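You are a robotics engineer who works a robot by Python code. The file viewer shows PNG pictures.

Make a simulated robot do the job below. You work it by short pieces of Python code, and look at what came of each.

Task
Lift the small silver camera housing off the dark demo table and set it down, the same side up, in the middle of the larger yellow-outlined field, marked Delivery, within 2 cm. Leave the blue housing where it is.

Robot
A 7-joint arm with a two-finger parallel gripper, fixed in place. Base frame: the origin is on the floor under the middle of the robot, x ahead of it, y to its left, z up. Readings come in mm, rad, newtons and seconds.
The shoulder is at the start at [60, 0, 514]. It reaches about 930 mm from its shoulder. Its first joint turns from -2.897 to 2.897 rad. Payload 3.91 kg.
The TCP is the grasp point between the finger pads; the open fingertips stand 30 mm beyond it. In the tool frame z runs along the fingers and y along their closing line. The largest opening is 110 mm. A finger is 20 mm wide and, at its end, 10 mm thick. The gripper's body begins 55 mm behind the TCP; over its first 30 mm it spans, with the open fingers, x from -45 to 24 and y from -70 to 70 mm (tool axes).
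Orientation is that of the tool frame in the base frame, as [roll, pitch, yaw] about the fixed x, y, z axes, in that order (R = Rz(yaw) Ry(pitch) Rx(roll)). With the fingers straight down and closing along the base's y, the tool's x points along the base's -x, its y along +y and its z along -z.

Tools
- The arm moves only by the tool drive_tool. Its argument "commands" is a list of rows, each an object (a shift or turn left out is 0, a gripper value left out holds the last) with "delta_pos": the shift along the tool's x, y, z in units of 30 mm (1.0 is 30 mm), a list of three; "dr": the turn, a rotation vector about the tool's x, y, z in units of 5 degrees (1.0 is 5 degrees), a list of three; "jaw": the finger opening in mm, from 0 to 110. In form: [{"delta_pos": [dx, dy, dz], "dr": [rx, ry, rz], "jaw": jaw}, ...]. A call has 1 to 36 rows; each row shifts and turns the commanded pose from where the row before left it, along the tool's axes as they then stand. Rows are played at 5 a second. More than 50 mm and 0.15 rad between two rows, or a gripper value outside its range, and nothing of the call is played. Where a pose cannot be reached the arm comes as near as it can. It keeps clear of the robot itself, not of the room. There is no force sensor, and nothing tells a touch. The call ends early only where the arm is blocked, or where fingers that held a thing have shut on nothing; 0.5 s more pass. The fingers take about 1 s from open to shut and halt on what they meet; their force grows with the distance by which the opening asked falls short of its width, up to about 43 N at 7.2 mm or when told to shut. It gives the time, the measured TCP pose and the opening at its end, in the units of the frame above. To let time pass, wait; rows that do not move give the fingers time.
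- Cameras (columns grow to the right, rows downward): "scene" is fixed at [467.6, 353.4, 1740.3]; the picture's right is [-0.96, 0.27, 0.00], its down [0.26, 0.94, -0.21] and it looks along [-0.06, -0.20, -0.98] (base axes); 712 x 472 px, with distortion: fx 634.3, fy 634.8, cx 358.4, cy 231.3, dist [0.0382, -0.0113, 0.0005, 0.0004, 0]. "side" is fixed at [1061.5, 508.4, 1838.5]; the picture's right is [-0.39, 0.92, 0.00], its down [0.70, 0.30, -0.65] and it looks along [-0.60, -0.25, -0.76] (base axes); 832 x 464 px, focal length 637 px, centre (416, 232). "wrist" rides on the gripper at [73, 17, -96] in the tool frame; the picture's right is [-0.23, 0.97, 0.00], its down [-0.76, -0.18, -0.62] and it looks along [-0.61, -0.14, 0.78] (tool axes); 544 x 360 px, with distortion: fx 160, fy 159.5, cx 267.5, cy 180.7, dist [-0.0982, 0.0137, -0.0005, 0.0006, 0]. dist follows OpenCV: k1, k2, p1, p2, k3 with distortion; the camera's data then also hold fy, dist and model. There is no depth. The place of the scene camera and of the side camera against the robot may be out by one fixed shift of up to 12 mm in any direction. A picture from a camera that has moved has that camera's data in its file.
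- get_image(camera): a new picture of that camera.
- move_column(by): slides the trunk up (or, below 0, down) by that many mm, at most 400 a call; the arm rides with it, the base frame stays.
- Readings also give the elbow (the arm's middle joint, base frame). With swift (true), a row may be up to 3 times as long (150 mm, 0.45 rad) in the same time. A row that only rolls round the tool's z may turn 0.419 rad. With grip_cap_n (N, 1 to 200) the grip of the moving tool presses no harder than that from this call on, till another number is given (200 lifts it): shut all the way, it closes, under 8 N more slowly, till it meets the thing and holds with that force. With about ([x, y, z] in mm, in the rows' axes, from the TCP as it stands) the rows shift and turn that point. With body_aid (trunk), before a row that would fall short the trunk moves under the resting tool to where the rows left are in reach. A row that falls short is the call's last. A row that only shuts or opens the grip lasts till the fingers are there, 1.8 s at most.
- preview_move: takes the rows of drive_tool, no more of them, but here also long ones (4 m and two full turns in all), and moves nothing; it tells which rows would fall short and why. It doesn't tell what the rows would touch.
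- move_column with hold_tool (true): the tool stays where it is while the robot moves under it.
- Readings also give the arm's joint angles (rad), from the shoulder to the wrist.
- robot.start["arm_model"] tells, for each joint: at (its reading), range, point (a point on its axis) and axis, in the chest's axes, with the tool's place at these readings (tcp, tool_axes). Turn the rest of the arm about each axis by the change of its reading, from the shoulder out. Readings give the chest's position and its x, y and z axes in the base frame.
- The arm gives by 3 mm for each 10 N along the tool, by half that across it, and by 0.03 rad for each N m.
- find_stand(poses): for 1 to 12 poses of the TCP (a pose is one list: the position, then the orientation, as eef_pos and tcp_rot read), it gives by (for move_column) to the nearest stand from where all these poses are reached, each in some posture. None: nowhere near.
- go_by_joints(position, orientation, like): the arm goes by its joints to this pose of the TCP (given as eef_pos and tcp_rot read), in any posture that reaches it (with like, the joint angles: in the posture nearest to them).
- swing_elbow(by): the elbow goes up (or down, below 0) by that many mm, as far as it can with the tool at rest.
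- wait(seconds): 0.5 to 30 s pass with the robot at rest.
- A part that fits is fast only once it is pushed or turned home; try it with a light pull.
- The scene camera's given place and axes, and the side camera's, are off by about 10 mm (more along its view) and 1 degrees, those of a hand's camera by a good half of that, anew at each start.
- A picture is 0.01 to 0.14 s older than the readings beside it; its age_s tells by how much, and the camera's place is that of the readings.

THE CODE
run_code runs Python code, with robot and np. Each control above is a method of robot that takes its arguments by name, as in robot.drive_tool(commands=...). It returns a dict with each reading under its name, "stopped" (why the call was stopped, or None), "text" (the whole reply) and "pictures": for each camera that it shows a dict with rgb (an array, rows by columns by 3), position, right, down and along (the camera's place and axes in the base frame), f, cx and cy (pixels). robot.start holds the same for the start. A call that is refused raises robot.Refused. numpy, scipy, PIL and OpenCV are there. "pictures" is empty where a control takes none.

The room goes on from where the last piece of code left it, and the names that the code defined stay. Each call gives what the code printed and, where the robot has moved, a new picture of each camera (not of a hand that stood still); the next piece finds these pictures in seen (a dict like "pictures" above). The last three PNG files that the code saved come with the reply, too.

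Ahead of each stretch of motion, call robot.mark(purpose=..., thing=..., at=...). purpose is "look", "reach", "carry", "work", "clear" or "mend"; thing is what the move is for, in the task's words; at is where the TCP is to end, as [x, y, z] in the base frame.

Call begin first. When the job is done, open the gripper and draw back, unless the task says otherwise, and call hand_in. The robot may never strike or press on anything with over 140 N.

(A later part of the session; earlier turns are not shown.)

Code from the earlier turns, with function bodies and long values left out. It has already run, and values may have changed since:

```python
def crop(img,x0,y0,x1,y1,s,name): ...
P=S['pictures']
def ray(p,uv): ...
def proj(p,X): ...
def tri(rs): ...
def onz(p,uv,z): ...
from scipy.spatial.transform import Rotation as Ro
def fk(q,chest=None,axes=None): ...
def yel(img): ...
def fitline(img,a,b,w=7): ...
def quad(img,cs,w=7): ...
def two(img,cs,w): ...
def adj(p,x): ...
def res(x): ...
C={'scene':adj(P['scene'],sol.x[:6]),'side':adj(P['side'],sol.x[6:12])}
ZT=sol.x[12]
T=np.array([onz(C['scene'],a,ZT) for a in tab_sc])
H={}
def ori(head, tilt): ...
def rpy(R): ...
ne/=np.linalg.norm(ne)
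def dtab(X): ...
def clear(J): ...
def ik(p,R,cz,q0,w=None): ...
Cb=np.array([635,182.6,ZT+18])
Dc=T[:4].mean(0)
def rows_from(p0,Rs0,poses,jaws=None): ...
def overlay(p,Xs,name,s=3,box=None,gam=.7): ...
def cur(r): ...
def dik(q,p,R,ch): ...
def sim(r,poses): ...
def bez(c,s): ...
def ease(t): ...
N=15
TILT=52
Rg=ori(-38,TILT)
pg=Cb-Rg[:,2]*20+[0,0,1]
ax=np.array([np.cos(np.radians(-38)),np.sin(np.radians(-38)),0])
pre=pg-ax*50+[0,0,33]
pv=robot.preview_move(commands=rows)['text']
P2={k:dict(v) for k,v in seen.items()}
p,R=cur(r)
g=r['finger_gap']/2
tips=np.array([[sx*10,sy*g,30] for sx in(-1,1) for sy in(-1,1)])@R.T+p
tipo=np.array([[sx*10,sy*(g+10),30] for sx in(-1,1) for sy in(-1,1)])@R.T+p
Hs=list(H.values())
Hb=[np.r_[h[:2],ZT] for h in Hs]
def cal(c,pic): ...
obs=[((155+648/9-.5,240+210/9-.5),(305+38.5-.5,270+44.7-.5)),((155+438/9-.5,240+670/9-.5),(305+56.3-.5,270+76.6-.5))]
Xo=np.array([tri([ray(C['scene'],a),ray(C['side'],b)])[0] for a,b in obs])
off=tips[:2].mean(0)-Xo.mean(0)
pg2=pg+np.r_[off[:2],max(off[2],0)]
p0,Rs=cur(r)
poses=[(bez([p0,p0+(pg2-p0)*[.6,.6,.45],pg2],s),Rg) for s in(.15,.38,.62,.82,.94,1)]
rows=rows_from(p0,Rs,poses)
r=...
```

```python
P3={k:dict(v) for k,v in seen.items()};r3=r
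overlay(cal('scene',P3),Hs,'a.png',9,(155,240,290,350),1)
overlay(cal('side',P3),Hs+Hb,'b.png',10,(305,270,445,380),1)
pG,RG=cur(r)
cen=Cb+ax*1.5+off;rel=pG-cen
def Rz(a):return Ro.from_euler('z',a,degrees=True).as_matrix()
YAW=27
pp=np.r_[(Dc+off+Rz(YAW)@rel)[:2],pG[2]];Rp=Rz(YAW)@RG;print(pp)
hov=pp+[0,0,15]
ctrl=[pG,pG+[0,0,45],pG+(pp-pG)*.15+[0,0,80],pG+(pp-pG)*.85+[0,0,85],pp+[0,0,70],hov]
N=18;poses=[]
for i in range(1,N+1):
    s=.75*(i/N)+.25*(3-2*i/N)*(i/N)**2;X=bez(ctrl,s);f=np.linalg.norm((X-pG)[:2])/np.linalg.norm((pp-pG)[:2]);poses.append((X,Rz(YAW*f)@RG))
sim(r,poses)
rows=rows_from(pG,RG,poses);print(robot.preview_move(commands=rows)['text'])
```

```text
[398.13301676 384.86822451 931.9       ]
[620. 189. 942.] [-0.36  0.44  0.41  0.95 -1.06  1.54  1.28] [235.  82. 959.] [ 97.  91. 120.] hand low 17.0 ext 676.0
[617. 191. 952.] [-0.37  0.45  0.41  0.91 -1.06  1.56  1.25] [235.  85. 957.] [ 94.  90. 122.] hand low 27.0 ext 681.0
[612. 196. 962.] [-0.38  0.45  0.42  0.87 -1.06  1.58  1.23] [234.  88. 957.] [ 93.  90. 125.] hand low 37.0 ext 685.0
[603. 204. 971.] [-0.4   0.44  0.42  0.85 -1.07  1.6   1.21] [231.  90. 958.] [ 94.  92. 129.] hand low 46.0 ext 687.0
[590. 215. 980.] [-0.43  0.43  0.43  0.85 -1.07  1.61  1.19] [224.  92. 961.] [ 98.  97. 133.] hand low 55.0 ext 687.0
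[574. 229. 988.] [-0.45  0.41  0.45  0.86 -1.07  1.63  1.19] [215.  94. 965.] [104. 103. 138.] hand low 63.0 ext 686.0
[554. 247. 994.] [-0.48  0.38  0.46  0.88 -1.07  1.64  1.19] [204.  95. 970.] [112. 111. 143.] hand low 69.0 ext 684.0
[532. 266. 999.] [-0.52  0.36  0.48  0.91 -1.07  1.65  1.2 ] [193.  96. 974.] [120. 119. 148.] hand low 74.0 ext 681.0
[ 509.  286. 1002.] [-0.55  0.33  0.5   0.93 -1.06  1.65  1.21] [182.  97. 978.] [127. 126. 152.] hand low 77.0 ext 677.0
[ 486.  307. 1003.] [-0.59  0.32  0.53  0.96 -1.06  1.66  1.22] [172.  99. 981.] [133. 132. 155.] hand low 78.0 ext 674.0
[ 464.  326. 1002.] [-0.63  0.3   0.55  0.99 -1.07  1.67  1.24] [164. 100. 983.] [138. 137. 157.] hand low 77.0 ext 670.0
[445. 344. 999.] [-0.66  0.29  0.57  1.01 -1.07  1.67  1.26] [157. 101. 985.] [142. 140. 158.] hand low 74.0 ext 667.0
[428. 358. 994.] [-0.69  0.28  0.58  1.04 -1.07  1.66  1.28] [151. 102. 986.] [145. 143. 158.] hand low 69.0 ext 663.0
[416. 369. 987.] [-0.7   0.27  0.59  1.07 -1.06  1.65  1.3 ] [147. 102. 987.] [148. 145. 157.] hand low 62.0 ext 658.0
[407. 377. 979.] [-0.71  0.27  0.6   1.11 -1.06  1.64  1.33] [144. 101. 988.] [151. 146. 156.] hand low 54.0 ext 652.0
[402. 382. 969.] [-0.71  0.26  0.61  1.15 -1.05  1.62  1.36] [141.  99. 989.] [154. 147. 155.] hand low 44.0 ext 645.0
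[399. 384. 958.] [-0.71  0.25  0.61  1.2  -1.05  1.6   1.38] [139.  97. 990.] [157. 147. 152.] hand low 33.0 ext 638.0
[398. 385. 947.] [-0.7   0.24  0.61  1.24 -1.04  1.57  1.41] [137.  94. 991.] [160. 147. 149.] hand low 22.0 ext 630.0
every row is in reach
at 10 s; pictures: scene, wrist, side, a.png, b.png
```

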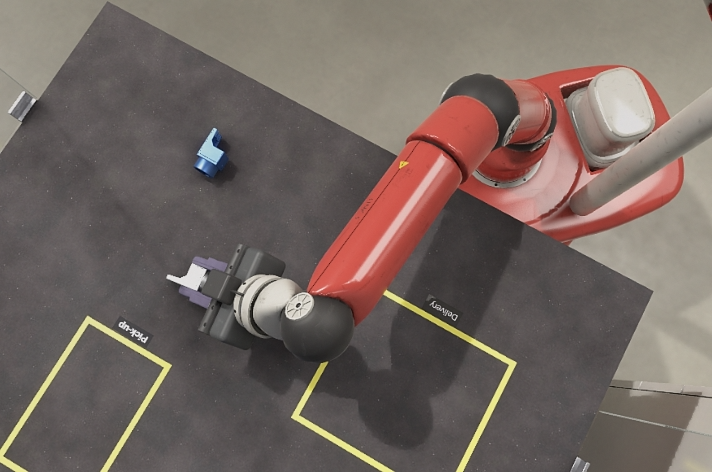

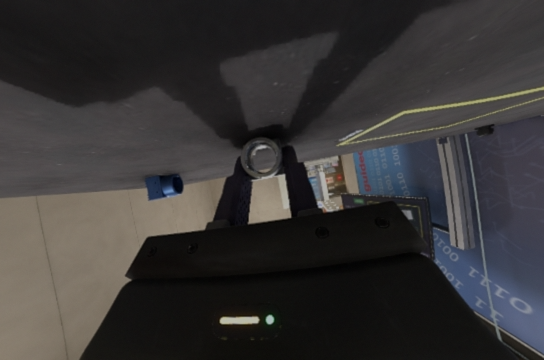

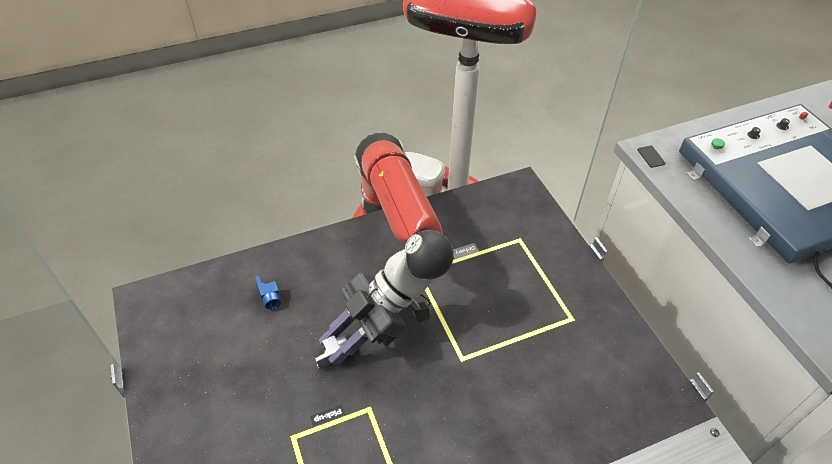

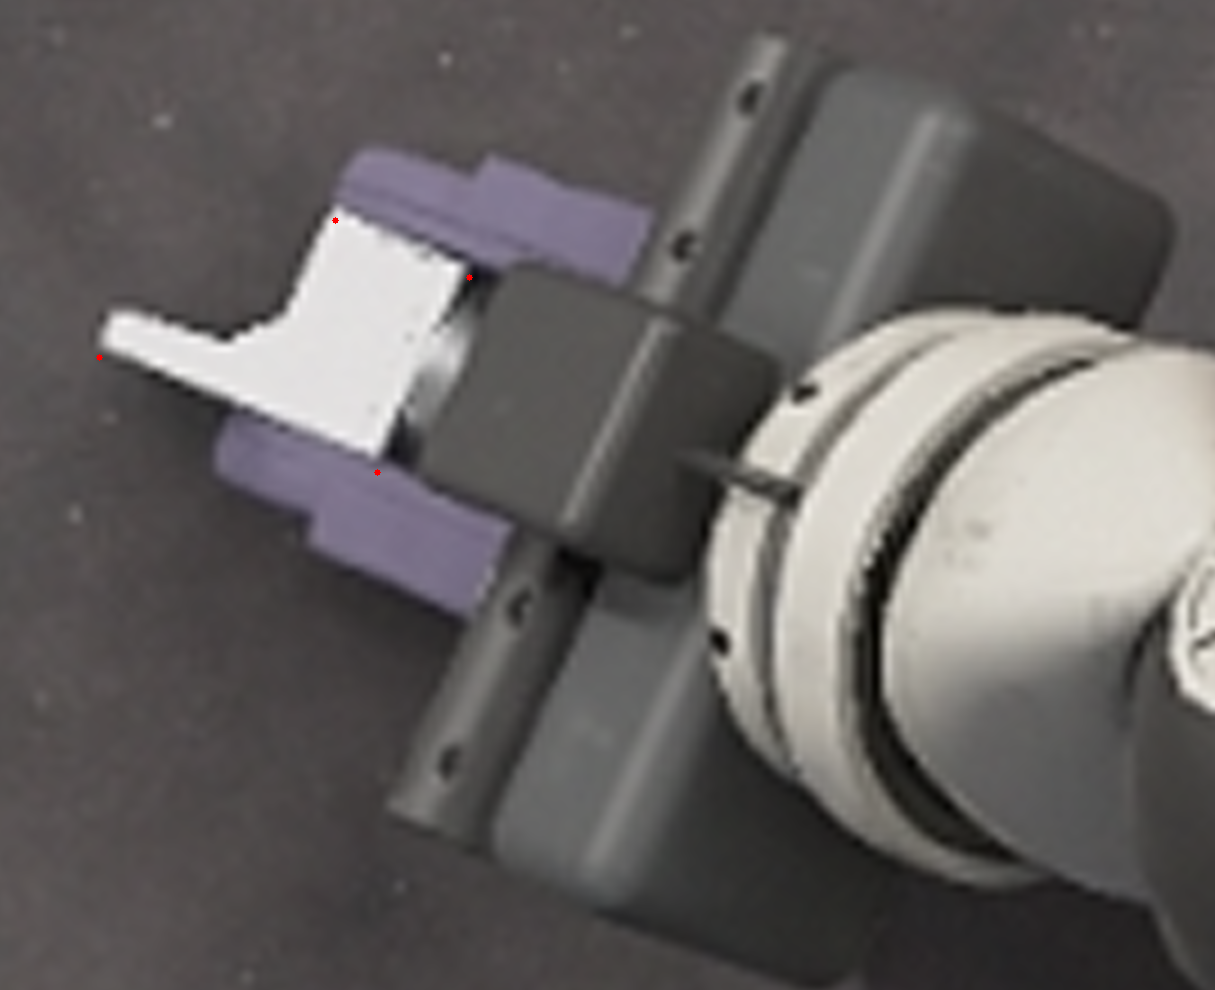

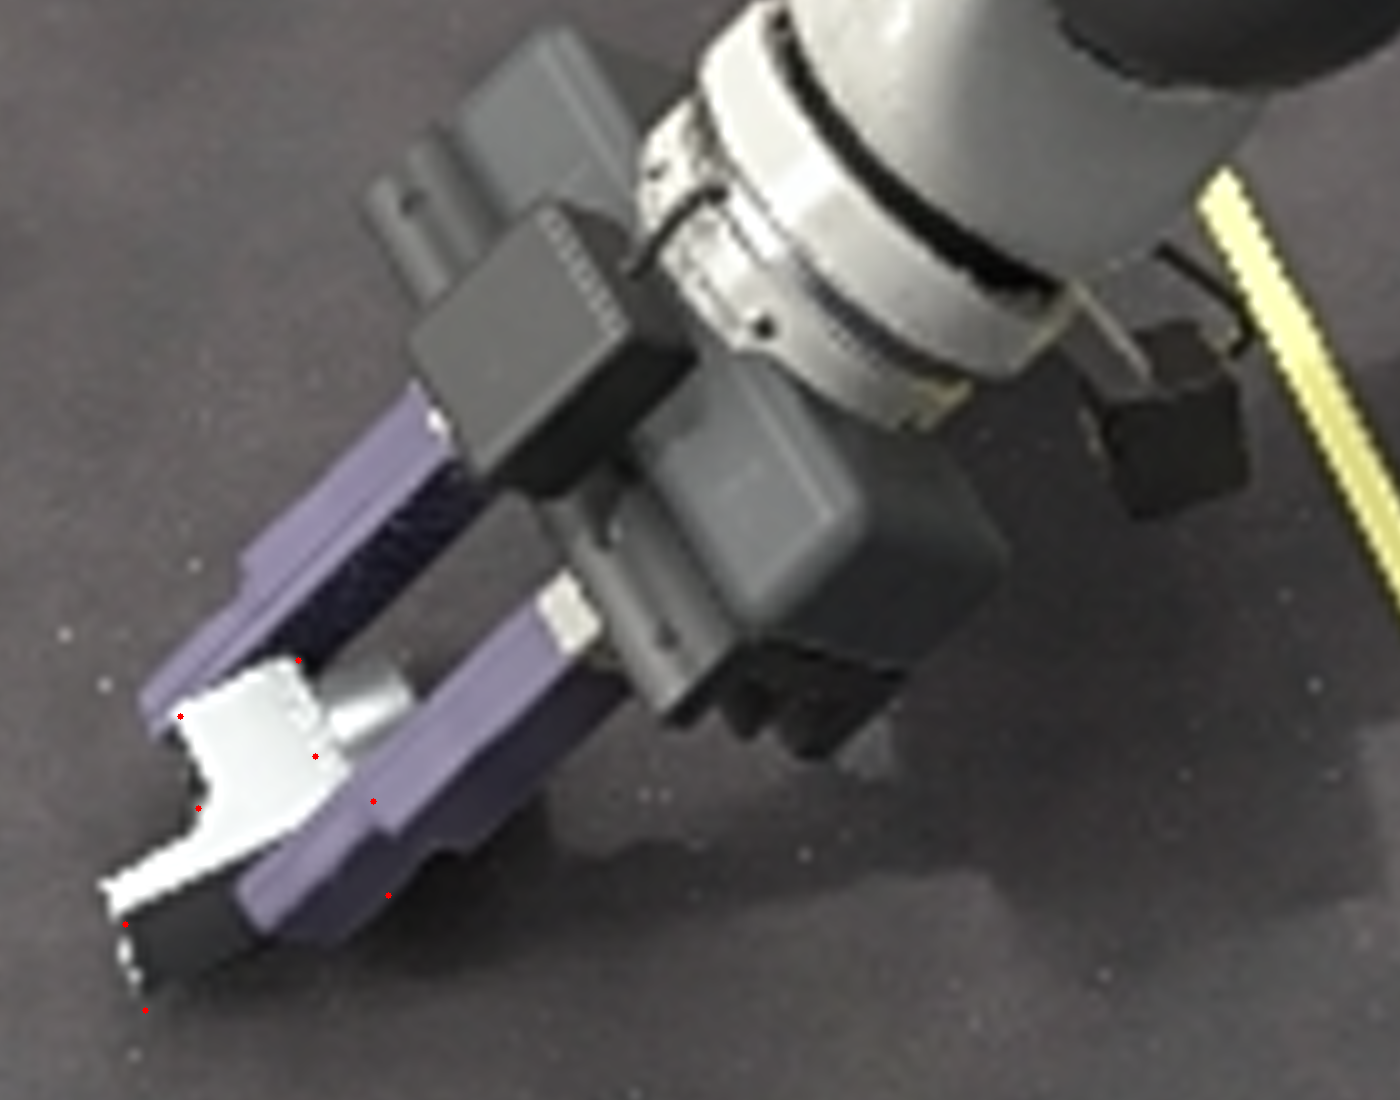

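```python
poses2=poses+[(pp+[0,0,dz],Rp) for dz in(8,3.5,1,-0.3)]
rows=rows_from(pG,RG,poses2)
robot.mark(purpose="carry",thing="small silver camera housing",at=[float(a) for a in pp.round(1)])
r=robot.drive_tool(commands=rows);print(r['text'])
```

```text
time_s: 14.4
eef_pos: [399.1, 386.2, 931.9]
tcp_rot: [3.141, 0.913, 2.949]
finger_gap: 28.9
joint angles: [-0.675, 0.227, 0.625, 1.304, -1.04, 1.539, 1.447]
elbow: [132.8, 87.2, 992.7]
joints allow a turn about the tool's z of: [1.571, -4.538]
trunk travel left (down, up): [-190.0, 0.0]
chest position: [1.4, 1.5, 635.0]
chest axes: [[1.0, 0.0, -0.0008], [0.0, 1.0, -0.0031], [0.0008, 0.0031, 1.0]]
at 14 s; pictures: scene, wrist, side
```

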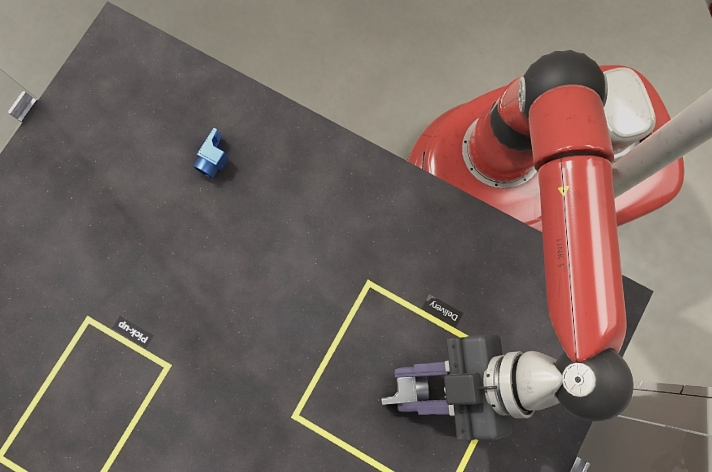

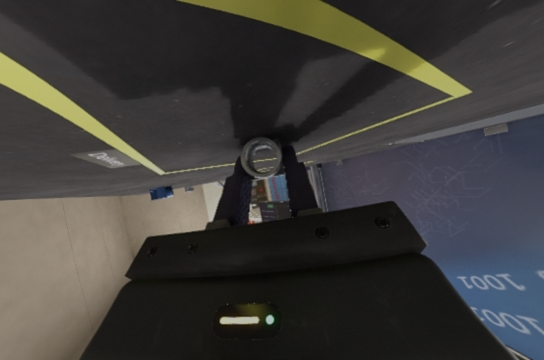

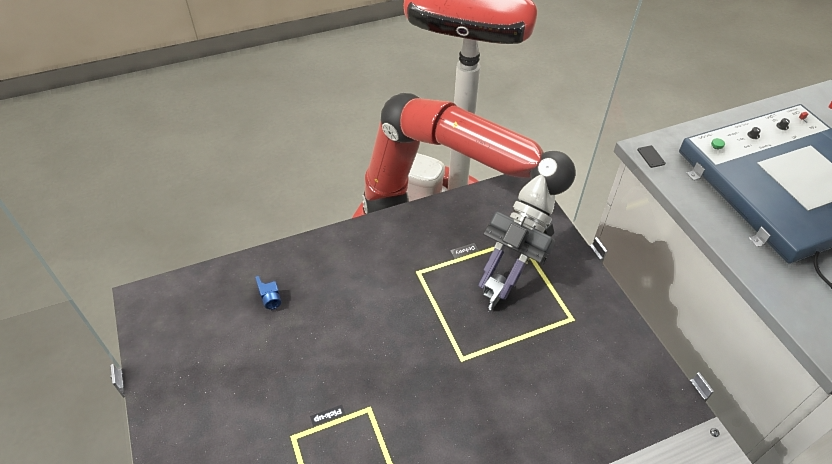

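```python
P4={k:dict(v) for k,v in seen.items()}
ring=[Dc+[20*np.cos(a),20*np.sin(a),30] for a in np.linspace(0,6.28,30)]+[Dc+[0,0,30]]
overlay(cal('scene',P4),ring,'a.png',10,(365,350,465,430),1)
overlay(cal('side',P4),ring,'b.png',12,(455,255,540,325),1)
m=np.array([ne[1],-ne[0],0]);p0,Rs=cur(r)
t,Rt,Jx=fk(r['joint angles'],r['chest position']);print('wrist centre to pane',(Jx[5]-T[7])@m)
end=p0+[0,-60,105]
poses=[(bez([p0,p0+[0,0,60],p0+[0,-5,95],end],ease(i/9)),Rs) for i in range(1,10)]
sim(r,poses);print([round((p-R[:,2]*205-T[7])@m) for p,R in poses])
```

```text
wrist centre to pane 74.60304675785372
[399. 386. 945.] [-0.69  0.24  0.63  1.25 -1.05  1.57  1.42] [139.  94. 992.] [159. 146. 148.] hand low 20.0 ext 628.0
[399. 386. 961.] [-0.7   0.25  0.63  1.19 -1.06  1.6   1.38] [141.  97. 990.] [155. 147. 152.] hand low 36.0 ext 639.0
[399. 384. 979.] [-0.71  0.26  0.63  1.12 -1.07  1.64  1.33] [143. 101. 989.] [151. 147. 156.] hand low 54.0 ext 650.0
[399. 380. 996.] [-0.72  0.27  0.63  1.06 -1.08  1.67  1.29] [144. 104. 987.] [148. 147. 161.] hand low 71.0 ext 660.0
[ 399.  373. 1010.] [-0.73  0.27  0.63  1.01 -1.09  1.7   1.25] [144. 104. 987.] [148. 149. 165.] hand low 85.0 ext 667.0
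[ 399.  363. 1021.] [-0.71  0.26  0.63  0.99 -1.08  1.71  1.22] [142. 100. 989.] [153. 154. 171.] hand low 97.0 ext 669.0
[ 399.  351. 1029.] [-0.69  0.23  0.63  1.   -1.06  1.7   1.19] [137.  92. 992.] [161. 163. 179.] hand low 105.0 ext 668.0
[ 399.  337. 1034.] [-0.66  0.2   0.62  1.03 -1.03  1.68  1.18] [130.  82. 996.] [172. 174. 187.] hand low 110.0 ext 665.0
[ 399.  326. 1037.] [-0.63  0.17  0.62  1.05 -1.    1.66  1.16] [124.  73. 999.] [182. 183. 193.] hand low 112.0 ext 661.0
[73, 73, 75, 77, 82, 89, 98, 107, 115]
at 14 s; pictures: a.png, b.png
```

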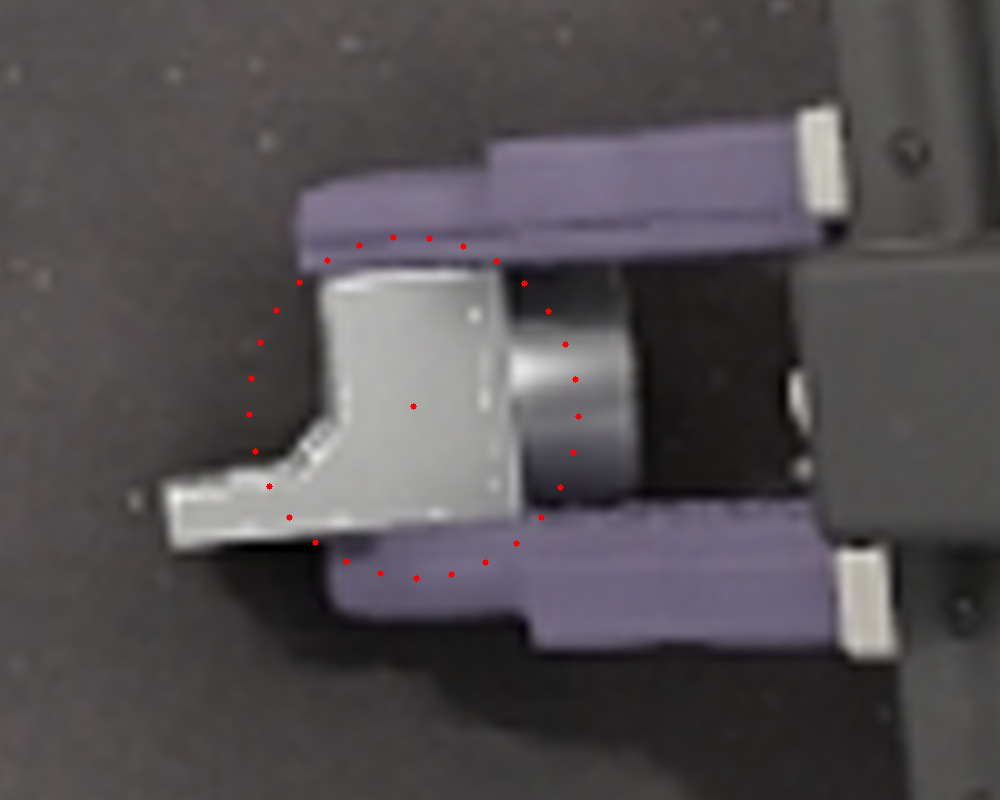

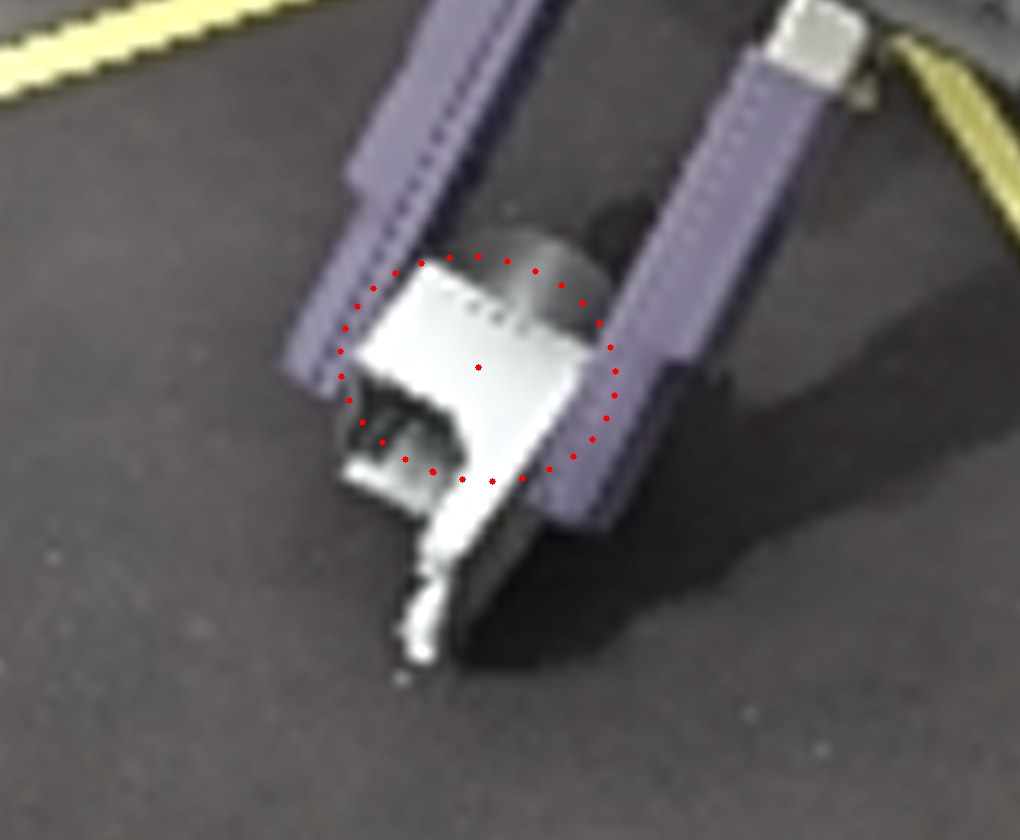

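```python
rows=[{'jaw':70}]+rows_from(p0,Rs,poses)
pv=robot.preview_move(commands=rows)['text'];print(pv)
if pv.startswith('every'):
    robot.mark(purpose="clear",thing="small silver camera housing",at=[float(a) for a in end.round(1)])
    r=robot.drive_tool(commands=rows);print(r['text'])
```

```text
every row is in reach
time_s: 17.2
eef_pos: [398.3, 324.0, 1035.2]
tcp_rot: [3.14, 0.913, 2.947]
finger_gap: 70.2
joint angles: [-0.63, 0.155, 0.595, 1.068, -0.986, 1.651, 1.164]
elbow: [121.0, 69.8, 1001.3]
joints allow a turn about the tool's z of: [1.745, -4.189]
trunk travel left (down, up): [-190.0, 0.0]
chest position: [1.3, 1.2, 635.0]
chest axes: [[1.0, 0.0, -0.0006], [0.0, 1.0, -0.0024], [0.0006, 0.0024, 1.0]]
at 17 s; pictures: scene, wrist, side
```

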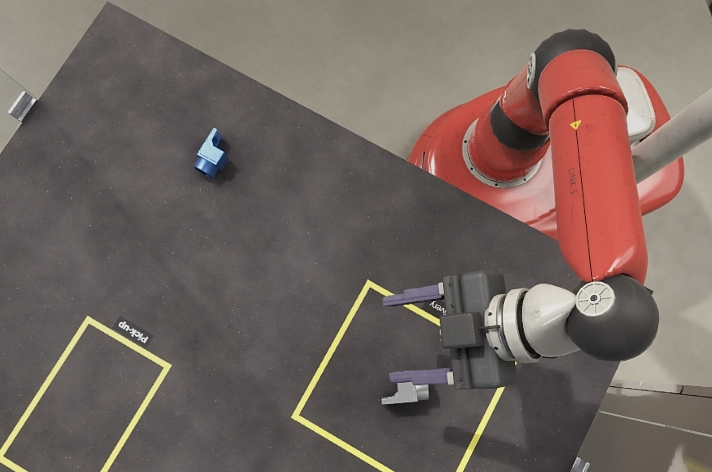

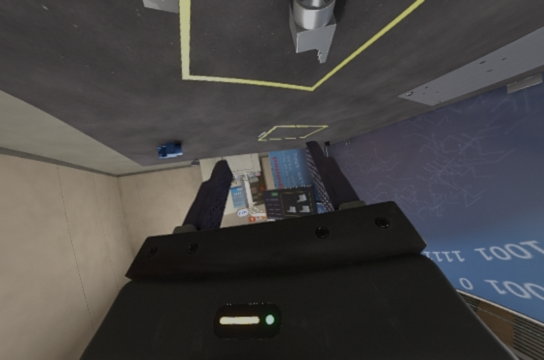

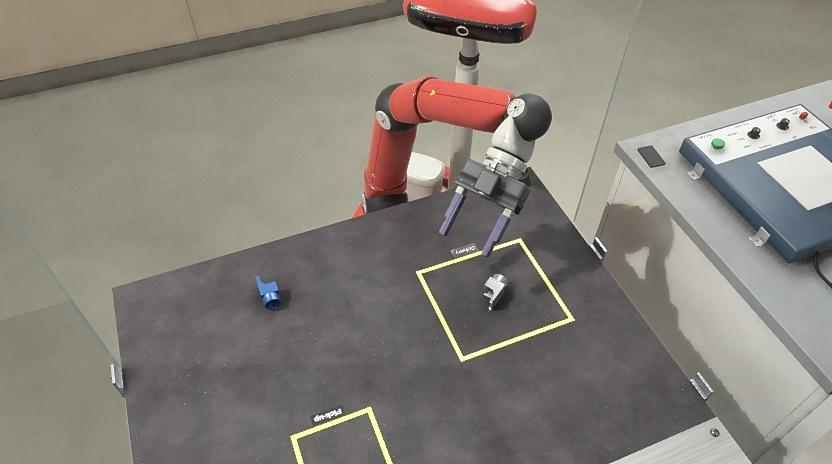

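```python
P5={k:dict(v) for k,v in seen.items()}
overlay(cal('scene',P5),ring,'a.png',8,(365,350,465,430),1)
overlay(cal('side',P5),ring,'b.png',10,(455,255,540,325),1)
b=np.hstack([P['scene']['rgb'][115:190,180:245],P5['scene']['rgb'][115:190,180:245]]);crop(b,0,0,130,75,7,'c.png')
```

```text
at 17 s; pictures: a.png, b.png, c.png
```

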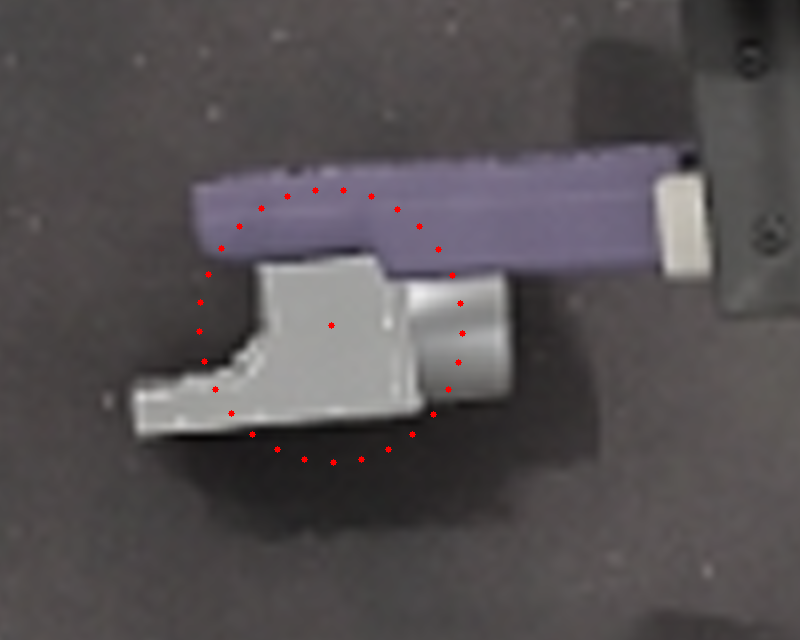

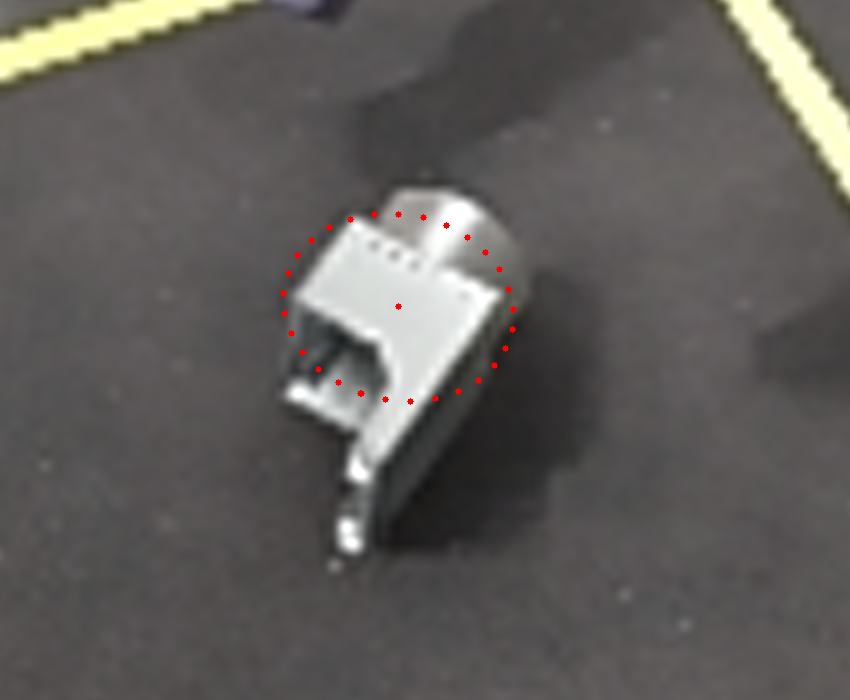

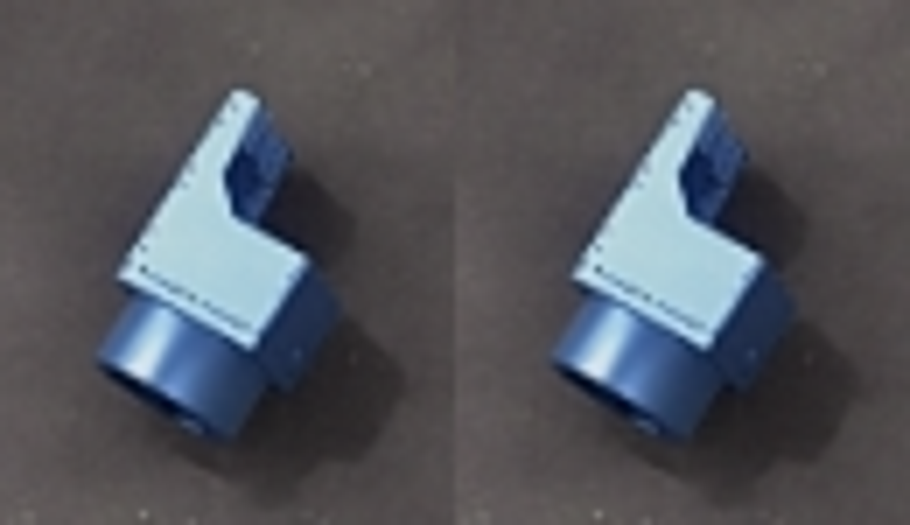

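Request:
hand_in()

```text
Handed in.
```

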